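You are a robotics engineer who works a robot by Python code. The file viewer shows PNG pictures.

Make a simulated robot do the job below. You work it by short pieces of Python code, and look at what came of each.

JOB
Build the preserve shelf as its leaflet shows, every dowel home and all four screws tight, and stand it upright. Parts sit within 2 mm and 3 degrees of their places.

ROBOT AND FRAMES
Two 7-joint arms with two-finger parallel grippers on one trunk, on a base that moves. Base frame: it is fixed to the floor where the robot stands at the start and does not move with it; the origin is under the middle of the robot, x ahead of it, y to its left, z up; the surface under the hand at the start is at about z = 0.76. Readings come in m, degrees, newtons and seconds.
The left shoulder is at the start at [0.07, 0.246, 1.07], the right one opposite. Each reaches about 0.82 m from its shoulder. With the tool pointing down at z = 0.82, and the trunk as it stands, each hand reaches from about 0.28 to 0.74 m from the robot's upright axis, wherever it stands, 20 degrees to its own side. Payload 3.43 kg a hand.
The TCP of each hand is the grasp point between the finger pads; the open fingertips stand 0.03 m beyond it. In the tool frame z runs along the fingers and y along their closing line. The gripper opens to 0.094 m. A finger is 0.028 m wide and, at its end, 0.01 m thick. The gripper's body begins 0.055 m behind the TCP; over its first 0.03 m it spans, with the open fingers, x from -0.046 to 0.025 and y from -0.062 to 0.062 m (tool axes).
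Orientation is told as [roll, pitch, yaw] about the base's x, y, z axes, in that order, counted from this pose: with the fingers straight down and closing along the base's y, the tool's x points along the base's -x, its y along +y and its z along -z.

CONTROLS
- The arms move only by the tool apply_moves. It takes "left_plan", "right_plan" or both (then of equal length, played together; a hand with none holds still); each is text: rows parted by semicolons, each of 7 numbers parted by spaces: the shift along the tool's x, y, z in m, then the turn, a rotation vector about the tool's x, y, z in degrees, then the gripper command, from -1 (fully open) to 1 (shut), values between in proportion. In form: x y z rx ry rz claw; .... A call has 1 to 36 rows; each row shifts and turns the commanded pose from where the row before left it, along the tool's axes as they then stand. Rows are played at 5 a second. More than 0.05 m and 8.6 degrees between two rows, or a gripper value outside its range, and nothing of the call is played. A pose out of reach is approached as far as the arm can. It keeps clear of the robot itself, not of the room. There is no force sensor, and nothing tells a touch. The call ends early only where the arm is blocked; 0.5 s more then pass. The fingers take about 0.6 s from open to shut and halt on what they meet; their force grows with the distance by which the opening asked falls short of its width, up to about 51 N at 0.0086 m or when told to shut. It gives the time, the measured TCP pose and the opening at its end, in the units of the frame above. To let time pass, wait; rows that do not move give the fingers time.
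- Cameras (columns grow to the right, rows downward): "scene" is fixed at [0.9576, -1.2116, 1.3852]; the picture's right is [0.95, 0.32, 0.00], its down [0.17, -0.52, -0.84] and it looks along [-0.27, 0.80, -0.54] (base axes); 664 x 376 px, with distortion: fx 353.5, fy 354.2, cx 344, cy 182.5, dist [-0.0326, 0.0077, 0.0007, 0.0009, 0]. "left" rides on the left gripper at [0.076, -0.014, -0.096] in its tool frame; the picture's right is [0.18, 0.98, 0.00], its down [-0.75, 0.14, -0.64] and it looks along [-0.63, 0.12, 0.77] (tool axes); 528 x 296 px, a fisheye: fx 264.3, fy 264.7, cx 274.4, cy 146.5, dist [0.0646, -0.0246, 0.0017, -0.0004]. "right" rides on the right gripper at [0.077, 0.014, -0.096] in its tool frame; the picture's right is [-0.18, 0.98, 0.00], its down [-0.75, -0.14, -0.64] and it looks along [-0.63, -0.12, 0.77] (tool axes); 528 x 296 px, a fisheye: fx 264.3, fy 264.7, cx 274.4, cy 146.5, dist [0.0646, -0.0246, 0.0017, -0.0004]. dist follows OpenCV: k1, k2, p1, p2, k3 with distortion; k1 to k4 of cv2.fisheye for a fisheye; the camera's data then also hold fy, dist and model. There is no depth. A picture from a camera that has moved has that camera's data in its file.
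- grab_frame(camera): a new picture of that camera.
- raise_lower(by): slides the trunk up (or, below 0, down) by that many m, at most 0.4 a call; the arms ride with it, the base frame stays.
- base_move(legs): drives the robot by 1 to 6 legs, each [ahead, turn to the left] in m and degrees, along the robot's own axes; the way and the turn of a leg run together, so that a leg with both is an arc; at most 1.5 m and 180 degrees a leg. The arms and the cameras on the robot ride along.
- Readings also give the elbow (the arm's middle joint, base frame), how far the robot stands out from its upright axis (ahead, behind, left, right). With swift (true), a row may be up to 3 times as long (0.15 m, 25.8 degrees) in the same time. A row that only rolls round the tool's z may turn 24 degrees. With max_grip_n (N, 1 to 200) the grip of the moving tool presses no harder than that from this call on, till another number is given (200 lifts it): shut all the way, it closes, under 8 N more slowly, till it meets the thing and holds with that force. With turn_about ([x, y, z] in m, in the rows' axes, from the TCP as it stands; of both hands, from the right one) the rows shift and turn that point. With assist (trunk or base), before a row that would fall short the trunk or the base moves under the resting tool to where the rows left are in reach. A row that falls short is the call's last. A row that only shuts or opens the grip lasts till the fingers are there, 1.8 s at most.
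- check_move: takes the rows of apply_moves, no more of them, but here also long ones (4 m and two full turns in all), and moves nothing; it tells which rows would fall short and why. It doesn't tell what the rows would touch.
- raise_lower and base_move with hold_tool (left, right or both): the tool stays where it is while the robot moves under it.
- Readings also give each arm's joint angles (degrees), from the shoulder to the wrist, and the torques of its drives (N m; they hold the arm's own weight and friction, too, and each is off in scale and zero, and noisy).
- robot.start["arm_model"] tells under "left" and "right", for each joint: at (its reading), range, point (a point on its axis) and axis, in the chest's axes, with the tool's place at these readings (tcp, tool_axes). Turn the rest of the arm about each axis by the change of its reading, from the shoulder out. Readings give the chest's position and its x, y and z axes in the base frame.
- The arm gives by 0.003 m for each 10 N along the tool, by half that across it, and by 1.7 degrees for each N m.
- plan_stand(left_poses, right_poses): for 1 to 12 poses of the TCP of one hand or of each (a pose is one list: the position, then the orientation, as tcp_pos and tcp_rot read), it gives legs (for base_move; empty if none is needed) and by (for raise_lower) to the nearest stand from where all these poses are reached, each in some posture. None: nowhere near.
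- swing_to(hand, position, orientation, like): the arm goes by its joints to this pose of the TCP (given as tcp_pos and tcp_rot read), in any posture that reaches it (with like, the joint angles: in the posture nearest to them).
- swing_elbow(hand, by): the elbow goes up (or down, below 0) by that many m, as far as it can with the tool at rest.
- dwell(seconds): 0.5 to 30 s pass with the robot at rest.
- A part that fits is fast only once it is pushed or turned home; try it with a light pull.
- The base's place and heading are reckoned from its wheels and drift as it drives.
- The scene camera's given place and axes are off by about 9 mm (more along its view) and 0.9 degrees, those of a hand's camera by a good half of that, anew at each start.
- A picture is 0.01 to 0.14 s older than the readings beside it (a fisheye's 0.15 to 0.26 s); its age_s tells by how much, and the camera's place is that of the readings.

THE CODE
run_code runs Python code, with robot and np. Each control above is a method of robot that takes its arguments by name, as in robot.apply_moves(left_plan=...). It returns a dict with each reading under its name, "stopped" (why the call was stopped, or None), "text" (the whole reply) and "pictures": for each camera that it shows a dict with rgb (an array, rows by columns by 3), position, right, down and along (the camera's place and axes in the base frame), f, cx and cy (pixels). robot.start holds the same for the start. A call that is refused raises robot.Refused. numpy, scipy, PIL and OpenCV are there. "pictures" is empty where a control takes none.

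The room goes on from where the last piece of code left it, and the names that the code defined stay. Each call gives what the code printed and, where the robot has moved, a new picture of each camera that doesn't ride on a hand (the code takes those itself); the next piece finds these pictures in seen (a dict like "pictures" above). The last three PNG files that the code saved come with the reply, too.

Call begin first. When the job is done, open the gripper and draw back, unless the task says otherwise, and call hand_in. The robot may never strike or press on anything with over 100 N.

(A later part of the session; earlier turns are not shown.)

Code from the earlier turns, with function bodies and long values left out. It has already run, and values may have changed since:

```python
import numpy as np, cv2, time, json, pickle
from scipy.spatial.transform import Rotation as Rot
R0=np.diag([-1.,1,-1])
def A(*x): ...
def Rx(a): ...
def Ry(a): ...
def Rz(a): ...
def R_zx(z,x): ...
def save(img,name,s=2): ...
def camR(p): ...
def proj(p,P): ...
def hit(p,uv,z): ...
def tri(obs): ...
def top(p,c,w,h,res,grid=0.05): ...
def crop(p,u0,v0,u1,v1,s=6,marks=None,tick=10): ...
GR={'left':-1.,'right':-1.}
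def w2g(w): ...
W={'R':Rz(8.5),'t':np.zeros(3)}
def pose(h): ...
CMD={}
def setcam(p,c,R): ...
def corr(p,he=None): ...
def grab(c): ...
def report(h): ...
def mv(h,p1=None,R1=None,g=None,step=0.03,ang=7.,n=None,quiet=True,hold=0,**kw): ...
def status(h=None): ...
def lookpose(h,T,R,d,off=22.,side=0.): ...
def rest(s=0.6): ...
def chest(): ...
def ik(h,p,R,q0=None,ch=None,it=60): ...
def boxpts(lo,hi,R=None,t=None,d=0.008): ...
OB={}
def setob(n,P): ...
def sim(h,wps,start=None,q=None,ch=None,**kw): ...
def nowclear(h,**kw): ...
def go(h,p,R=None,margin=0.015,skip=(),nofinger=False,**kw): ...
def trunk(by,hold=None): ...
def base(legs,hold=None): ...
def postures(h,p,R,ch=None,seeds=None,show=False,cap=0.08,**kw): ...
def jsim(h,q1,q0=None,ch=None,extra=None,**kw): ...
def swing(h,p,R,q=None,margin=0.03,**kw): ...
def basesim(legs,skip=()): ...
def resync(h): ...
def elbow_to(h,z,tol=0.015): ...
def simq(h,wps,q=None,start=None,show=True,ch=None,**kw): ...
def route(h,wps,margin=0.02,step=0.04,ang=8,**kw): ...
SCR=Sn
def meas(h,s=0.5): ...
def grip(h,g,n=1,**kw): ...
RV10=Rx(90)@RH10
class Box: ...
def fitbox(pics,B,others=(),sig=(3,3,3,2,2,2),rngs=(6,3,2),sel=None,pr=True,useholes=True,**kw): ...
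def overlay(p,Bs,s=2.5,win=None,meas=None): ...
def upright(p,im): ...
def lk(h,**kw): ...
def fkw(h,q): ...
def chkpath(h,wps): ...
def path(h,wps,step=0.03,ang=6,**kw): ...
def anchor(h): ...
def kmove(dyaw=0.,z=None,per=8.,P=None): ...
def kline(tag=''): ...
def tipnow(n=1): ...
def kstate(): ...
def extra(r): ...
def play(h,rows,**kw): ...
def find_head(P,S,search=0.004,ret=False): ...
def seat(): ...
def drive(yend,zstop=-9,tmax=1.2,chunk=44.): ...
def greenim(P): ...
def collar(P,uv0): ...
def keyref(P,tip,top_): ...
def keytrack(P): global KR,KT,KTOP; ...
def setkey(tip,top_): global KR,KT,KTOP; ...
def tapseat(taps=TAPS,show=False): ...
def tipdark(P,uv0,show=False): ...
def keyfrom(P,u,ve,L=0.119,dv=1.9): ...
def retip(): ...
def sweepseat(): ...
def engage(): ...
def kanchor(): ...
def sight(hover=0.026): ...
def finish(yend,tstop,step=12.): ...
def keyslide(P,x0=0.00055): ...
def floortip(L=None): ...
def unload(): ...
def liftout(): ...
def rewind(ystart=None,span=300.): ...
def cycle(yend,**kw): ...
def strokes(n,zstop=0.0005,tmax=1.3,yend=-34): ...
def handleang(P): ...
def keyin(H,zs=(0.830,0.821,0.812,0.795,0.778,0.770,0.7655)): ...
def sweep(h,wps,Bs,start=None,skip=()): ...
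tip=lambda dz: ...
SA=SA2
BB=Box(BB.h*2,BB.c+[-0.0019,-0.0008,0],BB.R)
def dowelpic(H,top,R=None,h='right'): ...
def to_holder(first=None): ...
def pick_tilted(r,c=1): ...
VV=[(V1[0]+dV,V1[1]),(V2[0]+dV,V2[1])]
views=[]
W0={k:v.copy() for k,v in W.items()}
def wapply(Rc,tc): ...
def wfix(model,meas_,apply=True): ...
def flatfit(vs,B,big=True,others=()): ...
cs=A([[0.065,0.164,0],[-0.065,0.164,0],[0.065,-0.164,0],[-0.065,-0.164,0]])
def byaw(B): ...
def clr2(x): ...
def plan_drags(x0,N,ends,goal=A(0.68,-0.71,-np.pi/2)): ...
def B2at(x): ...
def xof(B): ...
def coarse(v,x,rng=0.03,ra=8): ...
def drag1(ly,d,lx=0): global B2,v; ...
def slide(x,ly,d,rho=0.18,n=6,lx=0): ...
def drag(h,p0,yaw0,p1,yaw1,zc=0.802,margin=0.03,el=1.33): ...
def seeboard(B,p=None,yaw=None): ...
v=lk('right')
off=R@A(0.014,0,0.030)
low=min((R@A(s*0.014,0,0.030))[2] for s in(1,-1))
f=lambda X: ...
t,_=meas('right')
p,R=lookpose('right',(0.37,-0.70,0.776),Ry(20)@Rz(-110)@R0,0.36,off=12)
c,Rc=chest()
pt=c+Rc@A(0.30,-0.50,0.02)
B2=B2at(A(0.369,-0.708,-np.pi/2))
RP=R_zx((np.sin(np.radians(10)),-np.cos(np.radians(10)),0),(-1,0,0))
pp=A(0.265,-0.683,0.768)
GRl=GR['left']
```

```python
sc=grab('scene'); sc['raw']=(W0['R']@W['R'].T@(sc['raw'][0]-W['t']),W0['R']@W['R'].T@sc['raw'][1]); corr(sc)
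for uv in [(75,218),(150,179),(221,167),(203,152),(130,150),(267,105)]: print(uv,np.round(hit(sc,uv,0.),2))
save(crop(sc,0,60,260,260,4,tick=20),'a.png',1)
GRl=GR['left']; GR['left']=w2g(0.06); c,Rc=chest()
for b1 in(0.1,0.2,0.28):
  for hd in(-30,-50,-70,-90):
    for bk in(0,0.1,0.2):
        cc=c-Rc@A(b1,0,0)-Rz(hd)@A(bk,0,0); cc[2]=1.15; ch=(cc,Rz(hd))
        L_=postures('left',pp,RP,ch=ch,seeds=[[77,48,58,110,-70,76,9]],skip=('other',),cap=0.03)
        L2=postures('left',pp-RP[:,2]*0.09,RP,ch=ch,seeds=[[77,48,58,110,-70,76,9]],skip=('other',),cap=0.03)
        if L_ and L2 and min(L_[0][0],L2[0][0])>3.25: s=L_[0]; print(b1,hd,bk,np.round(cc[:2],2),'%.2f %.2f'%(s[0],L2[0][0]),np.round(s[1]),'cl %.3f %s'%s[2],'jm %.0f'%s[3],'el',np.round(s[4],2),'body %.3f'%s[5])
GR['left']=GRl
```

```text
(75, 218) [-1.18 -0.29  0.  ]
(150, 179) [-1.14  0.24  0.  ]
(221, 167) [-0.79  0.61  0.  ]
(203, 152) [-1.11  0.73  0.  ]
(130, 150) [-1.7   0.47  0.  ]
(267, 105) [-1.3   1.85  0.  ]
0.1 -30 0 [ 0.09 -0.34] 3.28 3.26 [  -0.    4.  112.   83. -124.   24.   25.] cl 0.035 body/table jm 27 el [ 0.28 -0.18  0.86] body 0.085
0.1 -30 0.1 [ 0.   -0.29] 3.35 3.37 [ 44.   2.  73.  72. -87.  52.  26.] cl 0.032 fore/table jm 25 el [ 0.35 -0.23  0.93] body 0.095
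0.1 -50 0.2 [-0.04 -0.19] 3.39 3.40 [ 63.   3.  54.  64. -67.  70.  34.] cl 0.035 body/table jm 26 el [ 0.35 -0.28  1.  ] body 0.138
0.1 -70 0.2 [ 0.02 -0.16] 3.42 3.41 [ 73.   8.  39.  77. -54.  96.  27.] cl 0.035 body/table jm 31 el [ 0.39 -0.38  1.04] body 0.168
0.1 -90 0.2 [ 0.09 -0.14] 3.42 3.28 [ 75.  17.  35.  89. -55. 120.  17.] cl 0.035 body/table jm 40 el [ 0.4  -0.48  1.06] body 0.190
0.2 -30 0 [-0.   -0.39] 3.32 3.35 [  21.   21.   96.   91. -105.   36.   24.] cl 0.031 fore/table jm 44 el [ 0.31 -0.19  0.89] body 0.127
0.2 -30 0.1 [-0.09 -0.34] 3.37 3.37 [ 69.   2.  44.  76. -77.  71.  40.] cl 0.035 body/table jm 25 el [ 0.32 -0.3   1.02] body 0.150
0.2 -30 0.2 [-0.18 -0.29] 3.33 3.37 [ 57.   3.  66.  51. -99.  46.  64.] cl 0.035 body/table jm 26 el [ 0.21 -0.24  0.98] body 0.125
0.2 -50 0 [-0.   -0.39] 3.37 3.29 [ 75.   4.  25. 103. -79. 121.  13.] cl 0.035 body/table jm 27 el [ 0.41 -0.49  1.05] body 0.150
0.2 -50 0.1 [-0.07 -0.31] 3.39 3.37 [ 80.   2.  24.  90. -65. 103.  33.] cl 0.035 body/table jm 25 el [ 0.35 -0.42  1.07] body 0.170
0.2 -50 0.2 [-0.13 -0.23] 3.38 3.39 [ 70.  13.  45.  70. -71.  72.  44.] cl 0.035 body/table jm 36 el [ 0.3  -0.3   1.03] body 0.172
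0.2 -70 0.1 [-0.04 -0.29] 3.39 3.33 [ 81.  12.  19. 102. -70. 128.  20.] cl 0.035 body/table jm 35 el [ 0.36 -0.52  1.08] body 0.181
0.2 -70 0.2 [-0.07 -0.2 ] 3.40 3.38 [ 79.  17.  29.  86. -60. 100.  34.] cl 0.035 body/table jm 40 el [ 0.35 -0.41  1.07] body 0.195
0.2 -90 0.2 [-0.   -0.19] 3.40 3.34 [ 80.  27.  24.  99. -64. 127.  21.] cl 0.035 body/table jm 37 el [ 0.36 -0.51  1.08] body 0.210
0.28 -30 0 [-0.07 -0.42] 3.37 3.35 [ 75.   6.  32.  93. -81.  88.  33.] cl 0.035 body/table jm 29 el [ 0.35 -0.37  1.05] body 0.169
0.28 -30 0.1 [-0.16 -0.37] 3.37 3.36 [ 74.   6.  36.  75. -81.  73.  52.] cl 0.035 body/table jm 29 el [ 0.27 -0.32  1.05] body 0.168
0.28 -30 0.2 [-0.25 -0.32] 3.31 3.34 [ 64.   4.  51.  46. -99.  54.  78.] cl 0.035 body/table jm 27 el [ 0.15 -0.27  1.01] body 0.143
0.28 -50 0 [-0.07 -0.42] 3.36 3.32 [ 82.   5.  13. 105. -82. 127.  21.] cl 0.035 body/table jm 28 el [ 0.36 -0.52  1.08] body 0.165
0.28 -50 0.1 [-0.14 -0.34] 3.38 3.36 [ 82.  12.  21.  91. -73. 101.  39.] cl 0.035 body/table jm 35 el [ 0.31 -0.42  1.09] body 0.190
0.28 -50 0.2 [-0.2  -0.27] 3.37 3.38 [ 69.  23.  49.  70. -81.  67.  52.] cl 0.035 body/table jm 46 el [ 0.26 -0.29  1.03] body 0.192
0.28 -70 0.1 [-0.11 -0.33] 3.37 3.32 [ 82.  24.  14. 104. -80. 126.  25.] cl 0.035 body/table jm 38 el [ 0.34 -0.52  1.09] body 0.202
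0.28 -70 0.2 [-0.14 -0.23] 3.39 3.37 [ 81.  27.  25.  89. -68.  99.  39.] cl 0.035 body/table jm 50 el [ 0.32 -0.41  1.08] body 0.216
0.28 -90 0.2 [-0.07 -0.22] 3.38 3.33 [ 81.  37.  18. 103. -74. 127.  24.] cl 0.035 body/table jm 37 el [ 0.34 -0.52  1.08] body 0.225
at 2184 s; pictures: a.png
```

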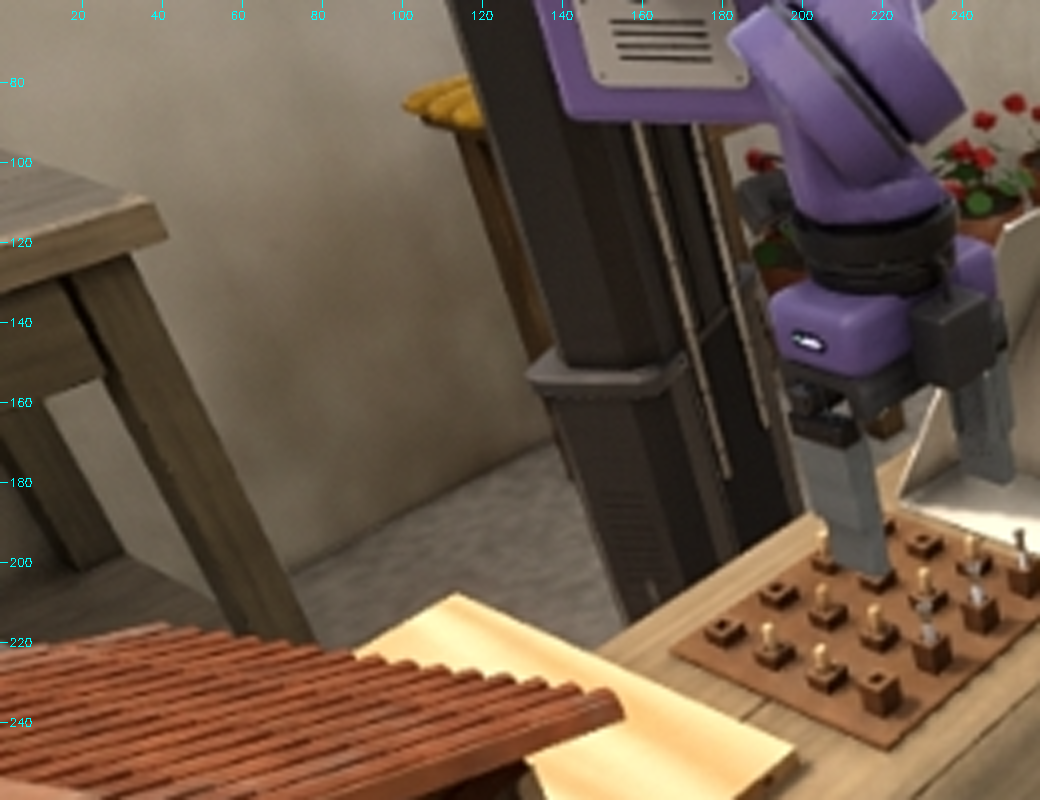

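```python
print(hit(v,(50,95),0.), hit(views[2],(50,27),0.), hit(views[2],(157,213),0.))
for z in(0.75,0.85,0.95,1.05): print(z,hit(sc,(38,109),z))
save(views[2]['rgb'],'a.png',2)
```

```text
[-0.6974 -0.4439  0.    ] [-0.6764 -0.4537  0.    ] [-0.7297 -1.926   0.    ]
0.75 [-1.0019 -0.2756  0.75  ]
0.85 [-0.6669 -0.3986  0.85  ]
0.95 [-0.3319 -0.5215  0.95  ]
1.05 [ 0.0031 -0.6445  1.05  ]
at 2184 s; pictures: a.png
```

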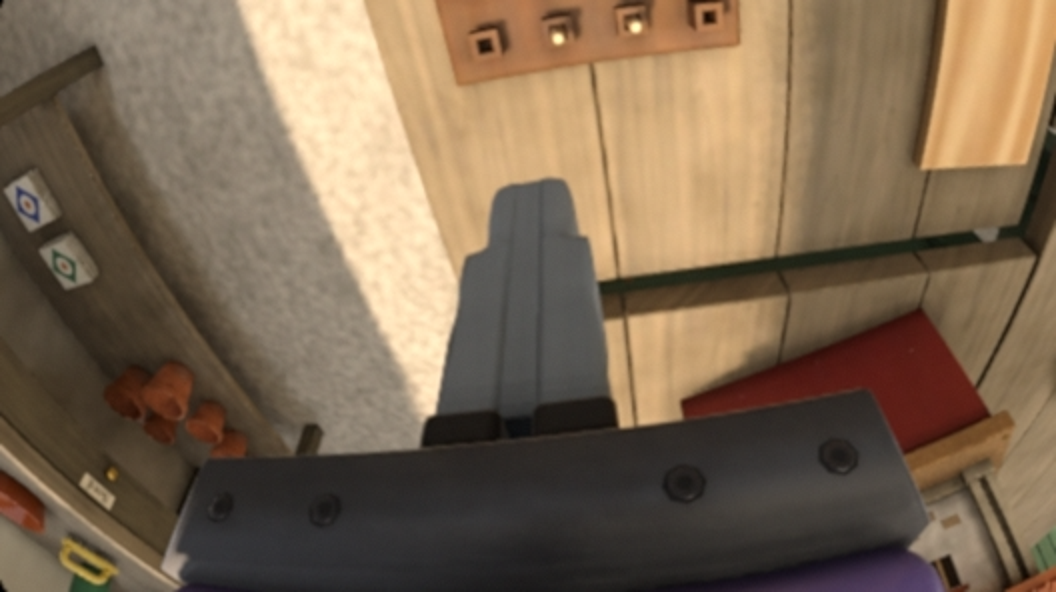

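```python
setob('backbench',boxpts([-1.2,-1.9,0.0],[-0.63,-0.38,0.87],d=0.03))
status('right')
q=ik('right',(0.66,-0.62,1.22),Rz(10)@R0,[58,120,130,112,-20,-125,55])[0]; print(q,jsim('right',q))
swing('right',(0.66,-0.62,1.22),Rz(10)@R0,q=q); status('right')
print(basesim([[-0.15,0],[0,-85],[-0.17,0]]))
```

```text
right [ 0.6809 -0.6396  1.0186] [ 0.   0.1 -0.1] w 0.0799 q [153.8, 13.0, -48.8, 120.2, 30.9, -40.3, -30.1] el [ 0.5098 -0.5128  1.4693]
chest [ 0.1786 -0.3004  1.2283] base [0.1214, -0.3211, 16.7]
[  54.4961  122.0447  144.496   115.9397  -17.9106 -127.283    66.2901] (-0.007, 'finger/leaflet', np.float64(0.35))
Traceback (most recent call last):
  File "code191", line 4, in <module>
    swing('right',(0.66,-0.62,1.22),Rz(10)@R0,q=q); status('right')
    ~~~~~^^^^^^^^^^^^^^^^^^^^^^^^^^^^^^^^^^^^^^^^^
RuntimeError: swing too close ((-0.007, 'finger/leaflet', np.float64(0.35)), array([  54.,  122.,  144.,  116.,  -18., -127.,   66.]))
at 2184 s; pictures: none, as the robot has not moved
```

```python
print(simq('right',[((0.72,-0.62,1.22),Rz(0)@R0)]))
go('right',(0.72,-0.62,1.22),Rz(0)@R0); status('right')
legs=[[-0.15,0],[0,-85],[-0.17,0]]; b=basesim(legs); print(b); assert b[0][0]>0.04
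base(legs); status()
```

```text
[ 0.72 -0.62  1.22] (0.148, 'body/house', 0, 0.11) 0.0 [165.  -2. -52. 104.  37. -82.  -7.]  el [ 0.44 -0.46  1.5 ]
((0.148, 'body/house', 0, 0.11), 0, np.float64(5.078546206148673))
right [ 0.7211 -0.62    1.2203] [ 0.   0.  -0.1] w 0.0799 q [159.3, -5.8, -56.7, 103.5, 45.9, -84.0, -11.9] el [ 0.4519 -0.434   1.4943]
chest [ 0.1786 -0.3001  1.2278] base [0.1214, -0.3212, 16.7]
((0.06, 'right', 'finger/house', 1, 0.14), array([-0.0431, -0.2183,  1.2279]), -59.5)
chest [-0.0462 -0.2205  1.2283] heading -58.4
left [ 0.2404 -0.7038  1.2594] [-89.8  -0.2  22.2] w 0.0602 q [111.7, 26.0, 75.9, 116.3, -14.2, 92.1, -15.3] el [ 0.4195 -0.3162  1.325 ]
right [-0.308  -0.7923  1.2185] [  0.1   0.  -84. ] w 0.0799 q [159.4, -5.7, -56.6, 103.6, 45.8, -83.8, -11.9] el [-0.151  -0.5065  1.4958]
chest [-0.0462 -0.2205  1.2283] base [-0.0934, -0.2066, -67.1]
at 2194 s; pictures: scene
```

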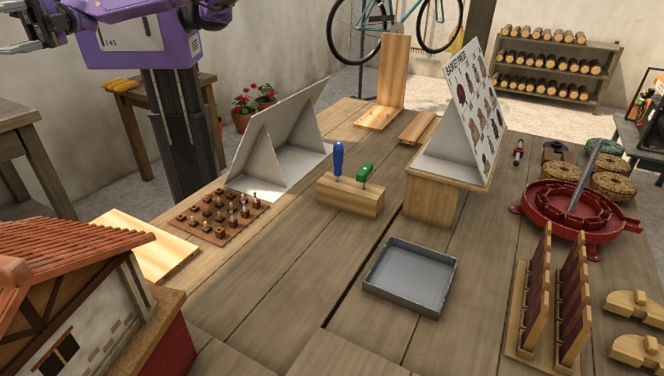

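```python
for h in('left','right'): resync(h)
c,Rc=chest(); pt=c+Rc@A(0.36,-0.42,-0.02); Rr=Rc@Rz(-15)@R0
q=ik('right',pt,Rr,[58,120,130,112,-20,-125,55])[0]; print(pt,np.round(q),jsim('right',q))
try: swing('right',pt,Rr,q=q,margin=0.02)
except Exception as e: print(e)
status('right')
trunk(-0.08)
for h in('left','right'): resync(h)
Rv1=Rx(25)@RP; print(Rv1[:,2])
wp=[((0.20,-0.66,1.05),Rx(10)@RP),((0.22,-0.56,0.90),Rv1)]
print(simq('left',wp+[(pp-RP[:,2]*0.10+[-0.0,0,0.02],RP),(pp,RP)]))
```

```text
[-0.2153 -0.745   1.2068] [  63.   93.  146.  117.  -10. -154.  108.] (0.109, 'fore/other cam', np.float64(0.62))
swing None [  63.   93.  146.  117.  -10. -154.  108.] [95.4, 92.3, 113.7, 117.7, -8.6, -156.0, 110.8]
right at [-0.2154 -0.7443  1.2065] [  0.    0.3 -73.4] err mm [-0.1  0.7 -0.3] deg [ 0.3  0.1 -0.1] w 0.0799
right [-0.2154 -0.7443  1.2065] [  0.    0.3 -73.4] w 0.0799 q [95.4, 92.3, 113.7, 117.7, -8.6, -156.0, 110.8] el [-0.4584 -0.5696  1.2458]
chest [-0.0469 -0.2192  1.2325] base [-0.0934, -0.2066, -67.1]
[ 0.1736 -0.8925 -0.4162]
[ 0.2  -0.66  1.05] (0.128, 'elbow/leaflet', 0, 1.0) 0.0 [104.  28.  65. 127. -22.  85.  -7.]  el [ 0.43 -0.31  1.21]
[ 0.22 -0.56  0.9 ] (0.074, 'elbow/leaflet', 0, 1.0) 0.0 [ 95.  34.  48. 134. -33.  89.  -5.]  el [ 0.45 -0.29  1.16]
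[ 0.248 -0.585  0.788] (0.036, 'elbow/leaflet', 0, 0.8) 0.0 [ 70.  24.  42. 101. -79. 102.  15.]  el [ 0.41 -0.31  1.04]
[ 0.265 -0.683  0.768] (0.035, 'body/table', 0, 1.0) 0.0 [ 69.  13.  45.  79. -67.  86.  29.]  el [ 0.37 -0.35  1.03]
((0.035, 'body/table', 0, 1.0), 0, np.float64(9.51450956428073))
at 2204 s; pictures: scene
```

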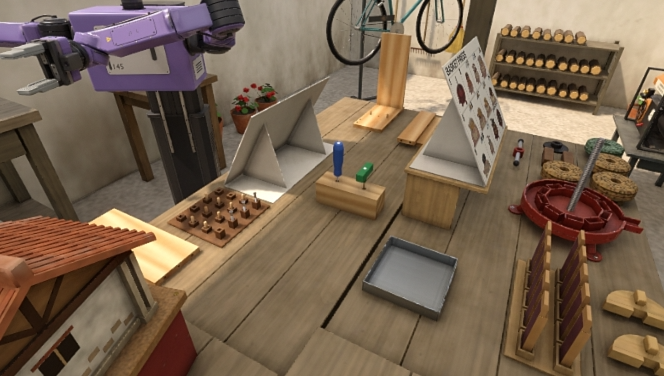

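```python
route('left',[wp[0]],step=0.03,ang=6); v0=lk('left')
route('left',[((0.21,-0.58,0.92),Rv1,1.2)],step=0.03,ang=6); anchor('left'); v1=lk('left'); status('left')
def marks(v,im,pts,s):
    for X in pts: cv2.drawMarker(im,tuple(int(x) for x in (proj(v,X)+.5)*s),(0,0,255),cv2.MARKER_CROSS,7,1)
    return im
edge=[A(0.327,y,0.76) for y in np.arange(-0.80,-0.3,0.02)]
save(upright(v0,marks(v0,overlay(v0,[B2],2),edge+list(SCR[:3]),2)),'a.png',1); save(upright(v1,marks(v1,overlay(v1,[B2],2),edge+list(SCR[:3]),2)),'b.png',1)
```

```text
left [ 0.2102 -0.5793  0.9191] [-65.6  -4.1   9. ] w 0.0602 q [105.6, 24.8, 45.3, 133.4, -23.9, 87.9, 3.6] el [ 0.4281 -0.3265  1.2063]
chest [-0.0474 -0.2195  1.1534] base [-0.0934, -0.2066, -67.1]
at 2210 s; pictures: scene, a.png, b.png
```

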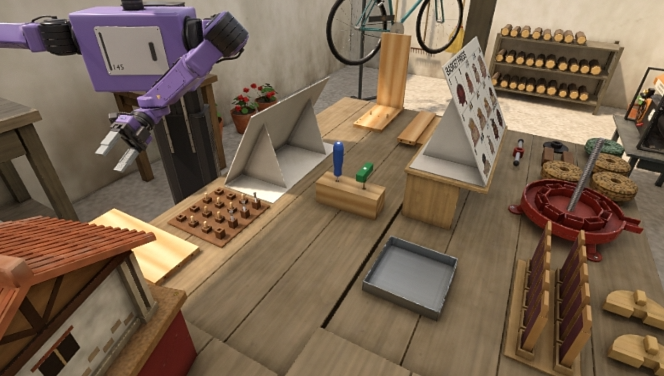

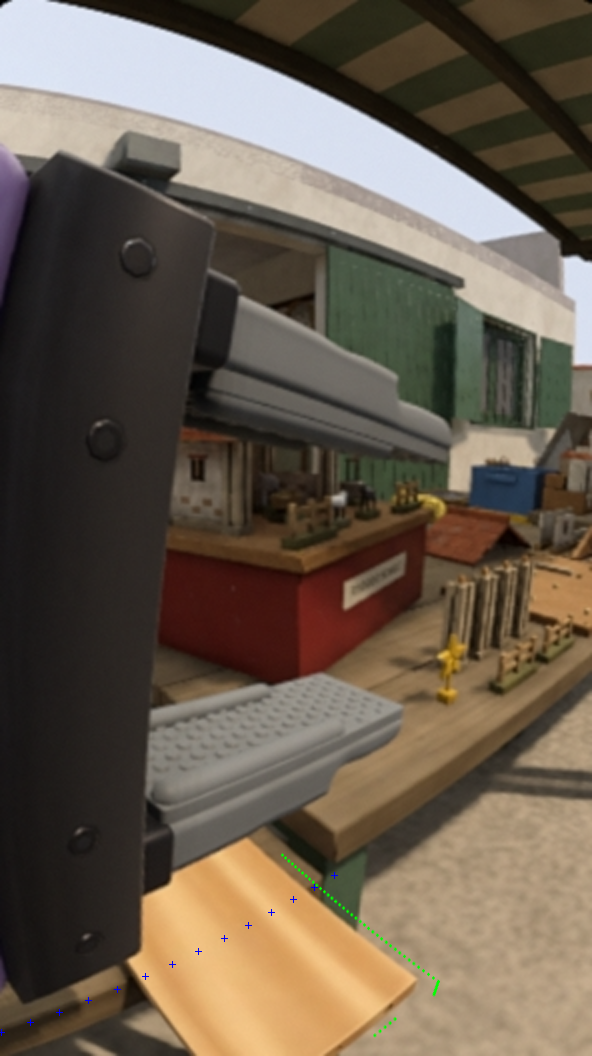

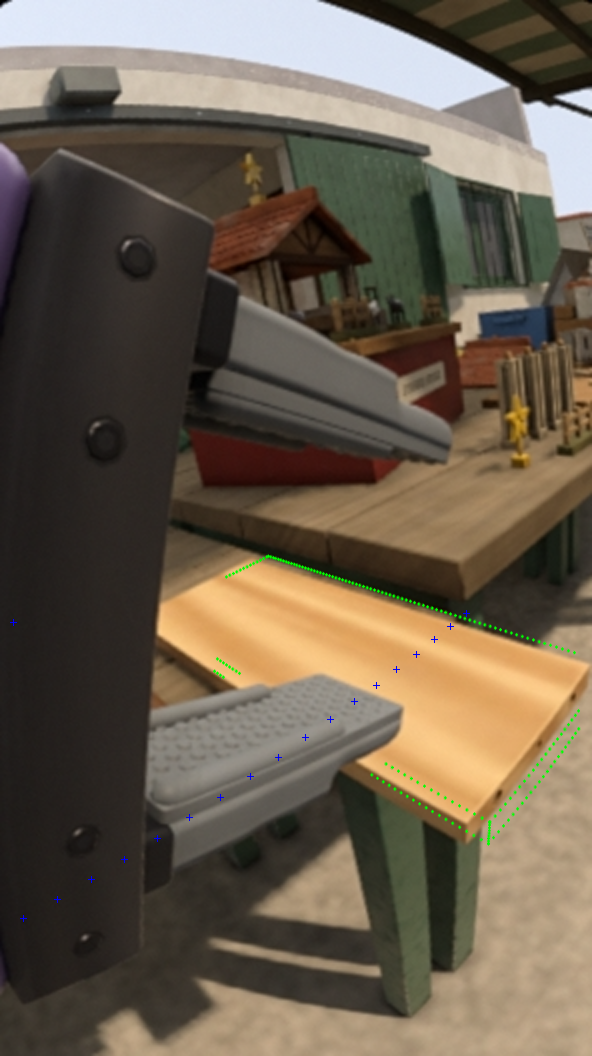

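```python
Bn=flatfit([v0,v1],B2at(A(0.379,-0.696,-np.pi/2)))
save(upright(v1,overlay(v1,[Bn],2)),'a.png',1)
Rc_,tc_=wfix(B2.w(cs),Bn.w(cs))
Rv2=Rx(25)@Rz(15)@RP; print(sim('left',[((0.23,-0.53,0.90),Rv2)]))
v2=lk('left'); save(top(v2,(0.33,-0.66,0.76),0.5,0.4,0.0006),'b.png',1)
print(simq('left',[(pp-RP[:,2]*0.11+[-0.01,0,0.05],Rx(10)@RP,1.15),(pp-RP[:,2]*0.10+[-0.0,0,0.0],RP,1.12),(pp,RP)]))
```

```text
Box c=[ 378.  -698.3  768. ] mm R=[  0.    -0.   -88.82] n 234
turn -1.18 shift [-9.  -9.7] res [0. 0. 0. 0.]
((0.128, 'finger/holder', 0, 1.0), 0.0, array([105.,  15.,  39., 137., -29., 119.,  -1.]))
[ 0.236 -0.575  0.818] (0.068, 'body/table', 0, 1.0) 0.0 [ 87.  19.  32. 116. -61. 105.  13.] [ 94.   4.  22. 116. -54. 113.  23.] el [ 0.36 -0.4   1.15]
[ 0.248 -0.585  0.768] (0.052, 'body/table', 0, 1.0) 0.0 [ 81.   0.  18.  98. -66. 123.  24.] [ 85. -20.   3.  98. -47. 129.  39.] el [ 0.25 -0.44  1.1 ]
[ 0.265 -0.683  0.768] (0.035, 'body/table', 0, 1.0) 0.0 [ 84. -14.  10.  81. -40. 103.  47.]  el [ 0.28 -0.43  1.09]
((0.035, 'body/table', 0, 1.0), 0, np.float64(9.40994755534657))
at 2211 s; pictures: scene, a.png, b.png
```

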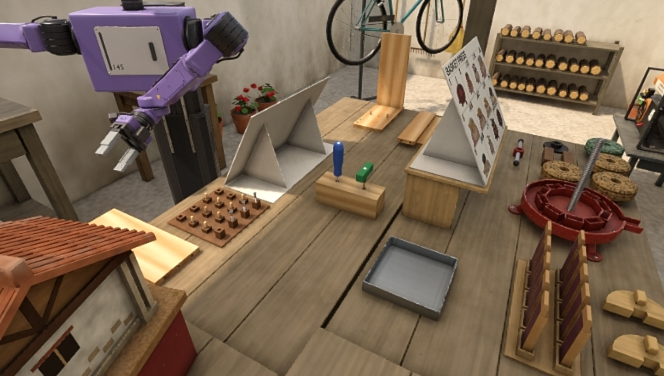

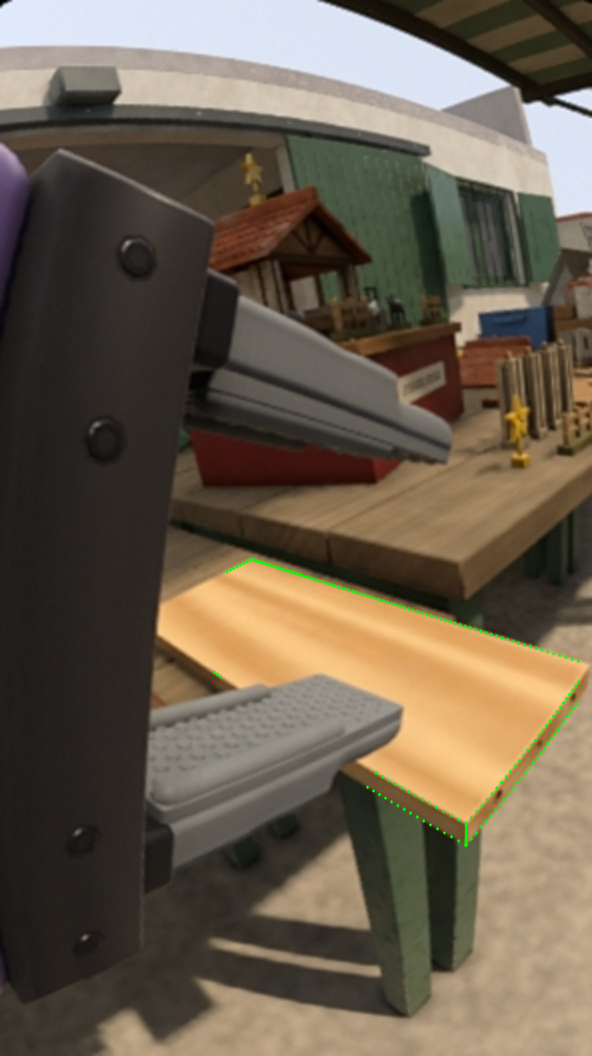

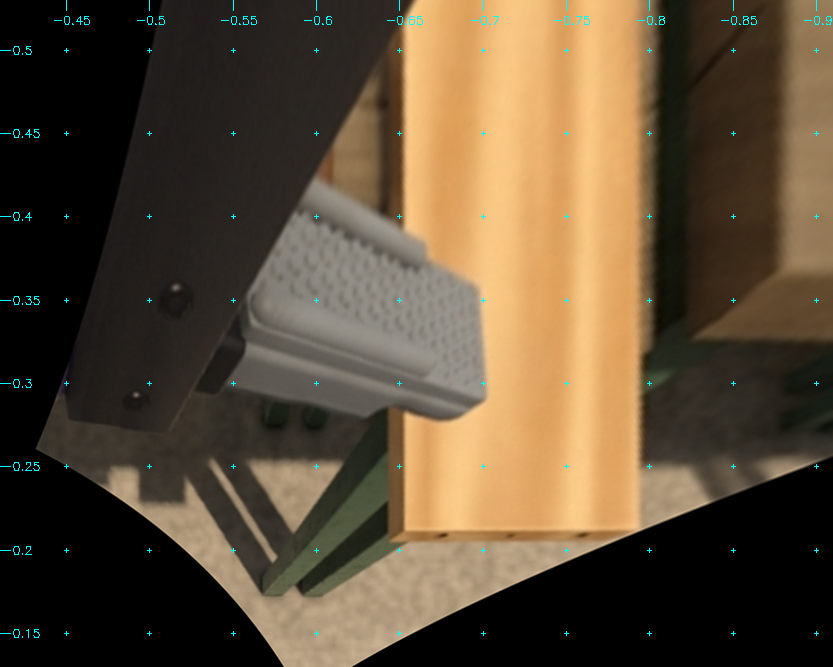

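```python
wp=[(pp-RP[:,2]*0.115+[-0.01,0,0.05],Rx(10)@RP),(pp-RP[:,2]*0.10,RP)]
print(simq('left',wp+[(pp,RP)]))
route('left',wp,step=0.02,ang=5); anchor('left'); status('left'); print(nowclear('left'))
v3=lk('left'); Bn=fitbox([v2,v3],B2,sig=(3,3,2,0.05,0.05,1),useholes=False); print(Bn)
save(upright(v3,marks(v3,overlay(v3,[Bn],2),edge,2)),'a.png',1)
```

```text
[ 0.235 -0.57   0.818] (0.069, 'body/table', 0, 1.0) 0.0 [ 87.  19.  32. 117. -62. 106.  13.]  el [ 0.41 -0.35  1.11]
[ 0.248 -0.585  0.768] (0.052, 'body/table', 0, 1.0) 0.0 [ 75.  14.  30.  98. -75. 113.  18.]  el [ 0.39 -0.36  1.05]
[ 0.265 -0.683  0.768] (0.035, 'body/table', 0, 1.0) 0.0 [ 75.   8.  35.  81. -61.  93.  32.]  el [ 0.36 -0.38  1.05]
((0.035, 'body/table', 0, 1.0), 0, np.float64(27.355726045791968))
left [ 0.2466 -0.5843  0.7672] [-89.7  -0.1  10.3] w 0.0602 q [75.0, 13.9, 29.9, 98.3, -74.2, 113.4, 18.1] el [ 0.3848 -0.3582  1.0538]
chest [-0.0465 -0.2205  1.1534] base [-0.0934, -0.2066, -67.1]
(np.float64(0.0537958270470837), 'body/table')
fit dx [-0.04 -0.08 -0.02 -0.08  0.01  0.02] sd [0.08 0.16 0.09 0.06 0.04 0.06] n 259 holes 0 med 0.11
Box c=[ 369.  -708.1  768. ] mm R=[ -0.01  -0.08 -89.98]
at 2215 s; pictures: scene, a.png
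```

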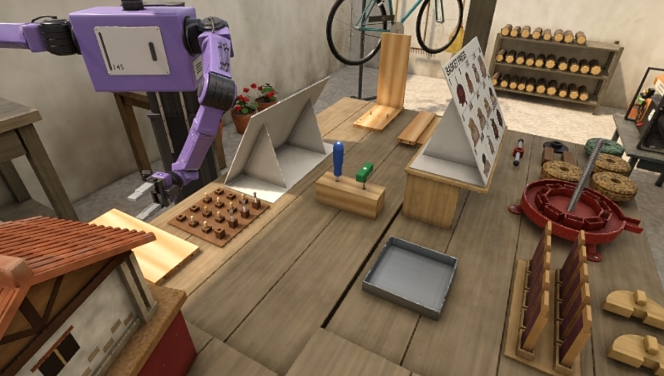

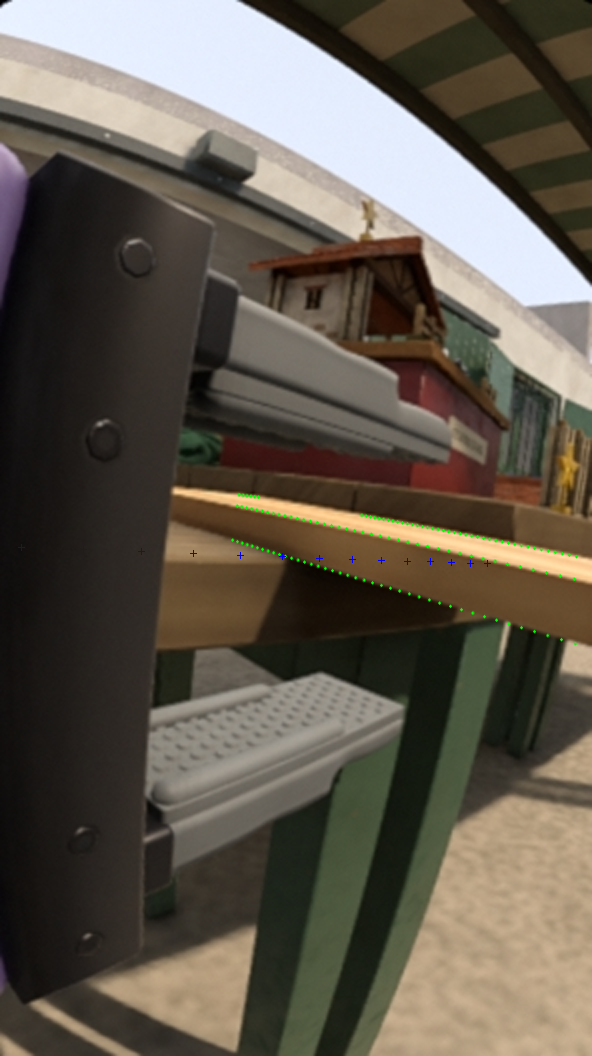

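```python
go('left',pp,RP,step=0.012,margin=0.01); rest(0.5); report('left')
w=grip('left',1,3); print('w',w); t,R=meas('left'); t=(t+pp)/2
BH2=Bn.inv(t,RP); print(BH2)
mv('left',pp+[0,0,0.012],step=0.003); v4=lk('left',free=False); report('left')
mv('left',pp+[0,0,0.05],step=0.008); v5=lk('left'); report('left')
Bw=BH2.tf(*v5['tool']); Bf=fitbox([v5],Bw,sig=(2,2,2,2,2,2),useholes=False); print(Bw,Bf)
save(upright(v5,overlay(v5,[Bw],2)),'a.png',1)
def unrot(v,xy,s=2):
    u=camR(v).T@A(0,0,1.); k=int(round(np.degrees(np.arctan2(u[0],-u[1]))/90))%4
    I=np.stack(np.meshgrid(np.arange(528),np.arange(296)),-1); return np.rot90(I,k)[int(xy[1]/s),int(xy[0]/s)]
v1w=dict(v1); setcam(v1w,Rc_@v1['position']+tc_,Rc_@camR(v1))
print(tri([(v1w,unrot(v1,(250,153))),(v3,unrot(v3,(368,200)))]))
```

```text
left at [ 0.2659 -0.6826  0.7678] [-89.7  -0.2  10.2] err mm [ 0.9  0.4 -0.2] deg [ 0.3 -0.1  0.2] w 0.0602
w 0.0201
Box c=[-98.    0.3  43.2] mm R=[ 90.41 -80.02  -0.43]
left at [ 0.2647 -0.6828  0.7792] [-90.    0.   10.2] err mm [-0.3  0.2 -0.8] deg [0.  0.  0.2] w 0.0201
left at [ 0.2643 -0.6834  0.8182] [-90.    0.   10.2] err mm [-0.5 -0.4  0.2] deg [-0.   0.   0.2] w 0.0201
fit dx [-0.61 -0.81 -0.13  0.    0.05 -0.24] sd [0.21 0.6  0.49 0.21 0.13 0.2 ] n 37 holes 0 med 0.05
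Box c=[ 368.3 -708.5  817.8] mm R=[ -0.01  -0.06 -89.9 ] Box c=[ 367.7 -709.4  817.7] mm R=[ -0.06  -0.06 -90.14]
(array([ 0.7443, -1.0489,  1.2653]), [array([0. , 0.9]), array([ 0.3, -0.8])])
at 2224 s; pictures: scene, a.png
```

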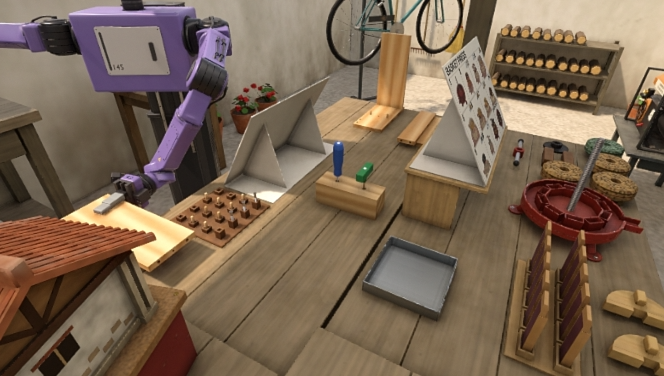

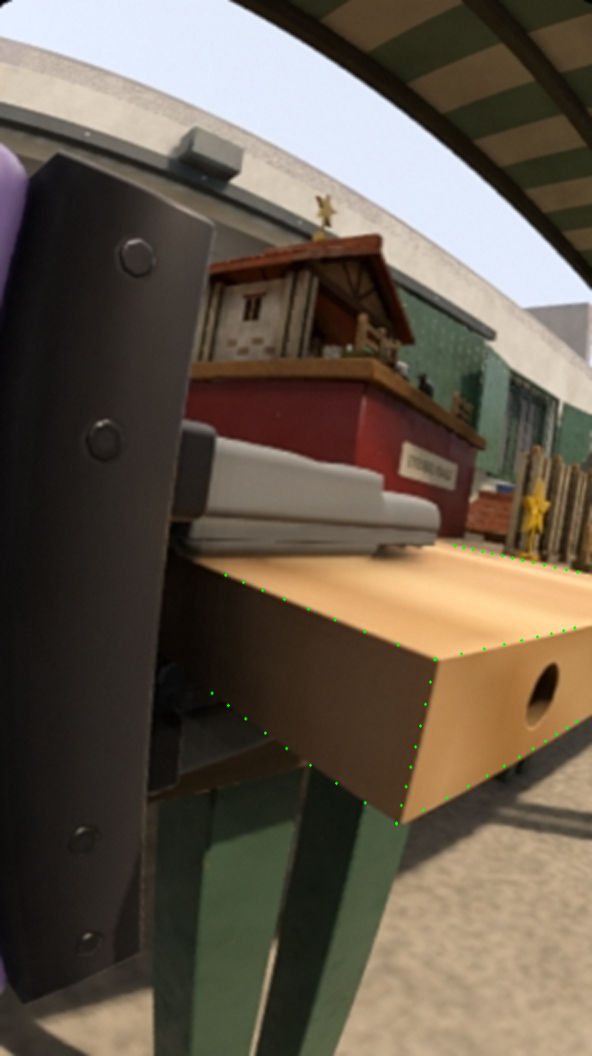

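```python
setob('house',np.vstack([boxpts([0.50,-1.2,0.76],[0.88,-0.875,1.0]),boxpts([0.48,-1.25,1.0],[0.85,-0.85,1.13]),boxpts([0.5,-1.2,1.13],[0.85,-0.93,1.27]),boxpts([0.3,-1.2,0.70],[1.2,-0.82,0.785])]))
c,Rc=chest(); RU=Rc@RV10; print(np.round(RU[:,2],2),np.round(RU[:,0],2),np.round(Rot.from_matrix(RP.T@RU).as_rotvec(degrees=True)))
pU=c+Rc@A(0.56,0.05,0); pU[2]=1.30; print(pU)
wp=[((0.24,-0.683,0.90),RP),((0.16,-0.69,1.05),RP),((0.17,-0.70,1.15),Rz(-75)@RV10),(pU,RU)]
print(simq('left',wp)); sweep('left',wp,[BH2]); print(chkpath('left',wp))
```

```text
[ 0.5  -0.85 -0.17] [ 0.09 -0.15  0.98] [  8. -24. -90.]
[ 0.2809 -0.6783  1.3   ]
[ 0.24  -0.683  0.9  ] (0.05, 'body/table', 0, 0.25) 0.0 [ 95.  14.  40. 106. -52.  96.  20.]  el [ 0.39 -0.38  1.15]
[ 0.16 -0.69  1.05] (0.122, 'elbow/leaflet', 0, 0.14) 0.0 [110.  12.  56. 119. -31.  97.   6.]  el [ 0.37 -0.37  1.24]
[ 0.17 -0.7   1.15] (0.1, 'elbow/leaflet', 0, 1.0) 0.0 [ 91.  22.  94. 118. -16.  98.  55.]  el [ 0.41 -0.36  1.16]
[ 0.281 -0.678  1.3  ] (0.107, 'elbow/leaflet', 0, 0.12) 0.0 [106.  30. 105. 111.  -2. 108.  40.]  el [ 0.43 -0.31  1.23]
((0.05, 'body/table', 0, 0.25), 0, np.float64(24.874807822009117))
  held: {'house': 0.068, 'table': 0.066, 'holder': 0.033, 'z': 0.066}
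  held: {'house': 0.076, 'holder': 0.097}
  held: {'house': 0.088, 'holder': 0.095, 'z': 0.111}
  held: {}
every row is in reach
at 2224 s; pictures: scene
```

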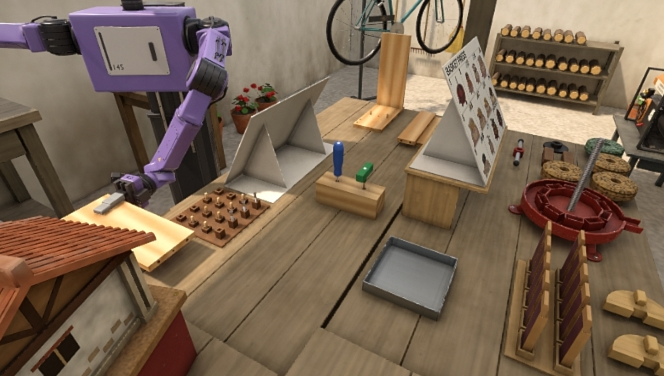

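```python
path('left',wp[:2],step=0.015,ang=4); elbow_to('left',1.25); path('left',wp[2:],step=0.02,ang=4); elbow_to('left',1.27); status('left')
trunk(0.08)
for h in('left','right'): resync(h)
status()
def basesweep(legs,h,Bs):
    c,Rc=chest(); t,R=pose(h); L=(np.vstack([b.tf(t,R).pts() for b in Bs])-c)@Rc; best=(9,)
    for k,(a,tn) in enumerate(legs):
        n=max(1,int(np.ceil(max(abs(a)/0.02,abs(tn)/2))))
        for i in range(n):
            Rc=Rz(tn/n/2)@Rc; c=c+Rc[:,0]*a/n; Rc=Rz(tn/n/2)@Rc; Q=L[::2]@Rc.T+c
            for nm,T in OB.items():
                d=T.query(Q)[0].min()
                if d<best[0]: best=(round(float(d),3),nm,k,round(i/n,2))
    return best
def heading(): return float(np.degrees(np.arctan2(chest()[1][1,0],chest()[1][0,0])))
def homelegs(goal=(0.18,0.138),hd=24.2,via=90.):
    c=chest()[0]; M=np.c_[Rz(via)[:2,0],Rz(hd)[:2,0]]; a,b=np.linalg.solve(M,A(goal)-c[:2]); return [[0,via-heading()],[float(a),0],[0,hd-via],[float(b),0]]
legs=homelegs(); print(legs,basesim(legs),basesweep(legs,'left',[BH2]))
v=lk('left'); Bw=BH2.tf(*v['tool']); print(Bw, fitbox([v],Bw,sig=(2,2,2,2,2,2),useholes=False))
```

```text
left [ 0.2794 -0.6783  1.2986] [  0.4  80.1 120.8] w 0.0201 q [115.1, 31.5, 95.5, 111.2, 6.3, 101.8, 48.4] el [ 0.429  -0.2957  1.266 ]
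chest [-0.0463 -0.2196  1.152 ] base [-0.0934, -0.2066, -67.1]
swing None [115.  31.  95. 111.   7. 102.  49.] [132.6, 30.6, 78.0, 111.1, 20.9, 89.9, 63.4]
left at [ 0.28   -0.6795  1.3782] [  1.4  80.  121.5] err mm [ 0.4 -0.  -0.5] deg [ 0.   0.2 -0.2] w 0.0201
left [ 0.2797 -0.6796  1.3779] [  1.2  80.  121.6] w 0.0201 q [132.6, 30.5, 78.0, 111.1, 20.8, 89.9, 63.4] el [ 0.408  -0.2658  1.4066]
right [-0.225  -0.7406  1.2063] [ -0.    0.3 -74.6] w 0.0799 q [99.8, 92.4, 109.3, 118.2, -8.3, -156.2, 111.4] el [-0.4666 -0.565   1.2453]
chest [-0.0458 -0.2201  1.2332] base [-0.0934, -0.2066, -67.1]
[[0, 149.53201091856917], [0.25667225502261604, 0], [0, -65.8], [0.24753103091587886, 0]] ((0.116, 'base+0.04', 'leg', 3, 0.92), array([0.18  , 0.138 , 1.2329]), 24.2) (0.058, 'asm', 3, 0.92)
fit dx [ 0.58 -1.39  0.95 -0.58 -0.06  0.32] sd [0.51 0.48 0.24 0.18 0.13 0.22] n 38 holes 0 med 0.11
Box c=[ 292.3 -701.7 1274.8] mm R=[-90.15  -0.03 -59.6 ] Box c=[ 292.9 -703.1 1275.8] mm R=[-90.39  -0.56 -59.28]
at 2242 s; pictures: scene
```

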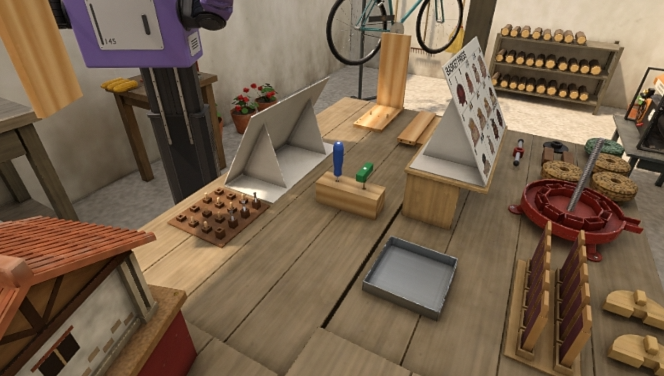

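```python
go('left',CMD['left'][0]+[0,0,0.03])
legs=homelegs(); base(legs[:2])
c=chest()[0]; g=A(0.18,0.138)-c[:2]; hd=np.degrees(np.arctan2(g[1],g[0])); print(hd,np.linalg.norm(g))
legs=[[0,float(hd-heading())],[float(np.linalg.norm(g))-0.06,0]]; print(basesim(legs),basesweep(legs,'left',[BH2]))
base(legs); status()
```

```text
chest [-0.0406  0.0388  1.2335] heading 88.9
24.20031217557276 0.24188121694729794
((0.142, 'right', 'finger/leaflet', 0, 0.55), array([0.1253, 0.1134, 1.2334]), 24.2) (0.07, 'asm', 1, 0.9)
chest [0.1244 0.1152 1.2331] heading 24.7
left [0.6137 0.3936 1.4087] [   0.7   80.  -154.8] w 0.0201 q [134.3, 30.0, 79.9, 107.7, 24.5, 89.3, 59.6] el [0.2105 0.5555 1.4131]
right [ 0.6249 -0.114   1.2062] [0.1 0.3 9.5] w 0.0799 q [99.9, 92.4, 109.2, 118.1, -8.2, -156.3, 111.4] el [ 0.4248 -0.3371  1.2421]
chest [0.1244 0.1152 1.2331] base [0.1243, 0.1009, 16.7]
at 2259 s; pictures: scene
```

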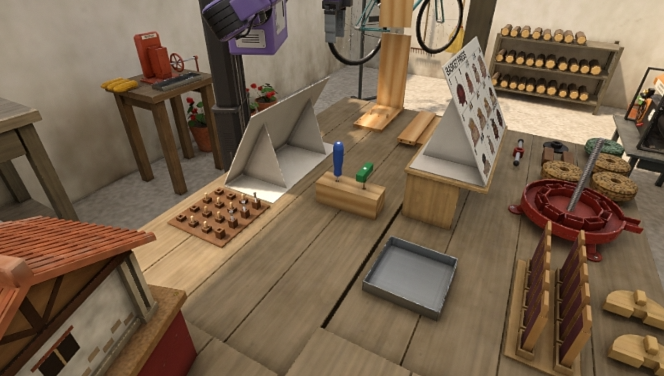

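```python
for h in('left','right'): resync(h)
setob('held',BH2.tf(*CMD['left']).pts())
wp=[((0.66,-0.02,1.14),(0,0,30),1.32),((0.62,0.17,1.02),Rx(15)@Rz(80)@R0)]
print(simq('right',wp)); route('right',wp); anchor('right')
v=lk('right'); save(upright(v,overlay(v,[SA,BB],2)),'a.png',1)
```

```text
[ 0.66 -0.02  1.14] (0.122, 'finger/leaflet', 0, 1.0) 0.0 [  92.   78.  104.  115.  -35. -132.   81.] [ 153.   72.   36.  115.  -36. -110.   65.] el [ 0.47 -0.29  1.32]
[0.62 0.17 1.02] (0.078, 'cam/leaflet', 0, 1.0) 0.0 [118.  50.  54. 115. -60. -65.  19.]  el [ 0.55 -0.19  1.31]
((0.078, 'cam/leaflet', 0, 1.0), 0, np.float64(28.76434752682296))
at 2266 s; pictures: scene, a.png
```

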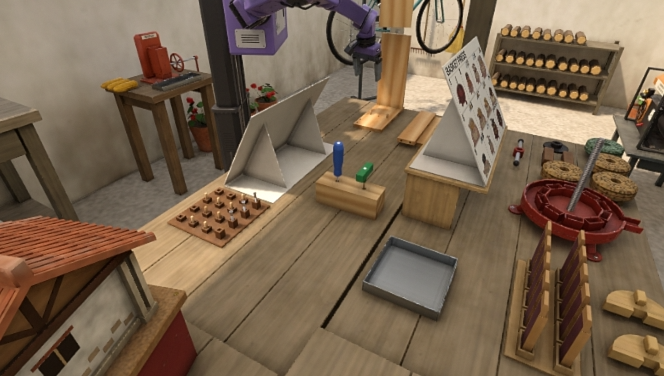

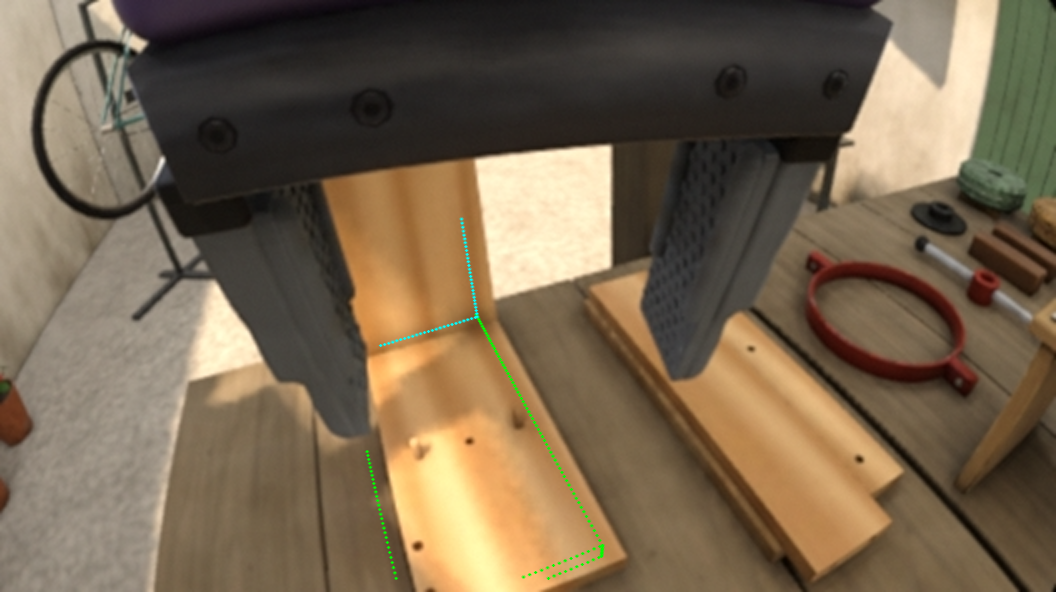

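```python
SAm=Box(SA.h*2,[0.6095,0.3676,0.768],Rz(-0.08),SA.holes); BBm=Box(BB.h*2,SAm.w([0,0.122,0.172]),SAm.R@BB.R)
def wfix_on(vs,Bm,guess=(0,0,0),others=()):
    Bn=flatfit(vs,Box(Bm.h*2,Bm.c+A(guess),Bm.R,Bm.holes),True,others); k=A([[1,1,0],[-1,1,0],[1,-1,0],[-1,-1,0]])*Bm.h
    Rc,tc=wfix(Bm.w(k),Bn.w(k))
    for v in vs: setcam(v,Rc@v['position']+tc,Rc@camR(v)); v['occ']=[b.tf(tc,Rc) for b in v['occ']]; v['tool']=(Rc@v['tool'][0]+tc,Rc@v['tool'][1])
wfix_on([v],SAm,(0.016,-0.012,0)); print(chest()[0],heading())
save(upright(v,overlay(v,[SAm,BBm],2)),'a.png',1)
c=chest()[0]; g=A(0.18,0.138)-c[:2]; hd=np.degrees(np.arctan2(g[1],g[0])); print(hd,np.linalg.norm(g))
```

```text
Box c=[622.5 354.3 768. ] mm R=[-0.  -0.  -1.4] n 144
turn 1.32 shift [-13.   13.3] res [0. 0. 0. 0.]
[0.1172 0.1163 1.2324] 25.998858529907984
19.057236293790933 0.06645797891173791
at 2266 s; pictures: a.png
```

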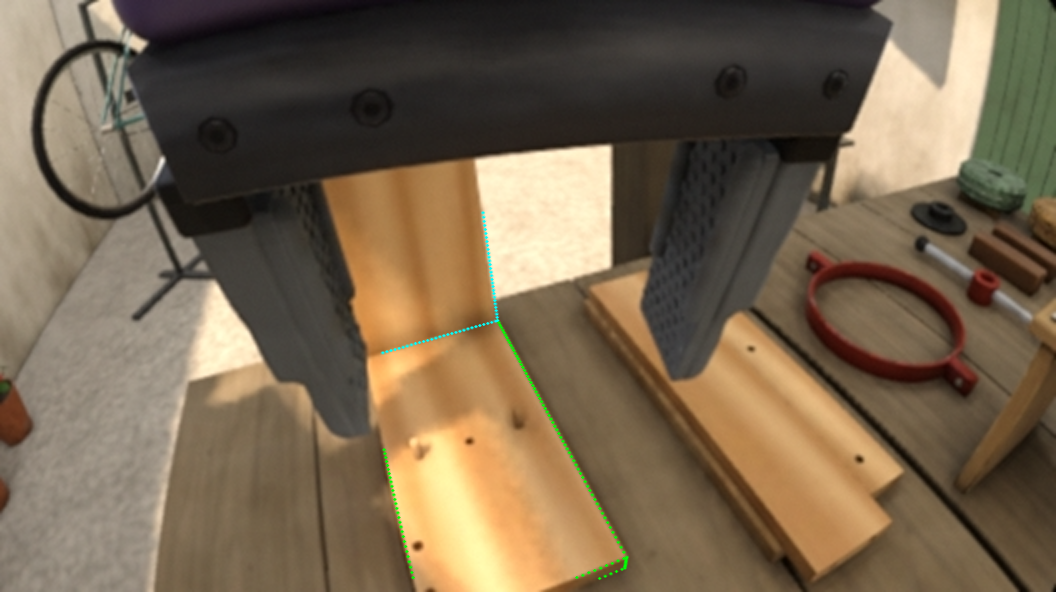

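```python
OB.pop('held',None); SA,BB=SAm,BBm; setob('asm',np.vstack([SA.pts(),BB.pts()]))
legs=[[0,-6.5],[0.066,0],[0,4.7]]; print(basesim(legs),basesweep(legs,'left',[BH2]))
base(legs)
for h in('left','right'): resync(h)
setob('held',BH2.tf(*CMD['left']).pts())
vs=[]
for p,R in [((0.62,0.19,1.0),Rx(15)@Rz(80)@R0),VV[0],VV[1]]:
    go('right',p,R,skip=('table',)); vs.append(lk('right'))
wfix_on(vs,SA,(0,0,0),[BB]); print(chest()[0],heading()); status()
save(upright(vs[2],overlay(vs[2],[SA,BB],2)),'a.png',1)
```

```text
((0.058, 'right', 'cam/leaflet', 0, 0.67), array([0.1794, 0.1383, 1.2324]), 24.2) (0.065, 'asm', 0, 0.0)
chest [0.1787 0.1399 1.2325] heading 24.3
Box c=[609.4 367.8 768. ] mm R=[-0.    0.    0.07] n 338
turn -0.15 shift [ 0.1 -0.2] res [0. 0. 0. 0.]
[0.1778 0.14   1.2293] 24.140917256039128
left [0.6698 0.4125 1.41  ] [   0.8   79.9 -155.3] w 0.0201 q [135.5, 29.6, 79.2, 107.1, 25.8, 88.5, 59.9] el [0.2665 0.5778 1.4159]
right [0.7095 0.2519 0.9411] [  0.  -35.2 135.1] w 0.0799 q [89.9, 37.7, 68.0, 79.9, -28.0, -71.3, -66.8] el [ 0.6291 -0.0994  1.2182]
chest [0.1778 0.14   1.2293] base [0.1896, 0.1132, 15.1]
at 2278 s; pictures: scene, a.png
```

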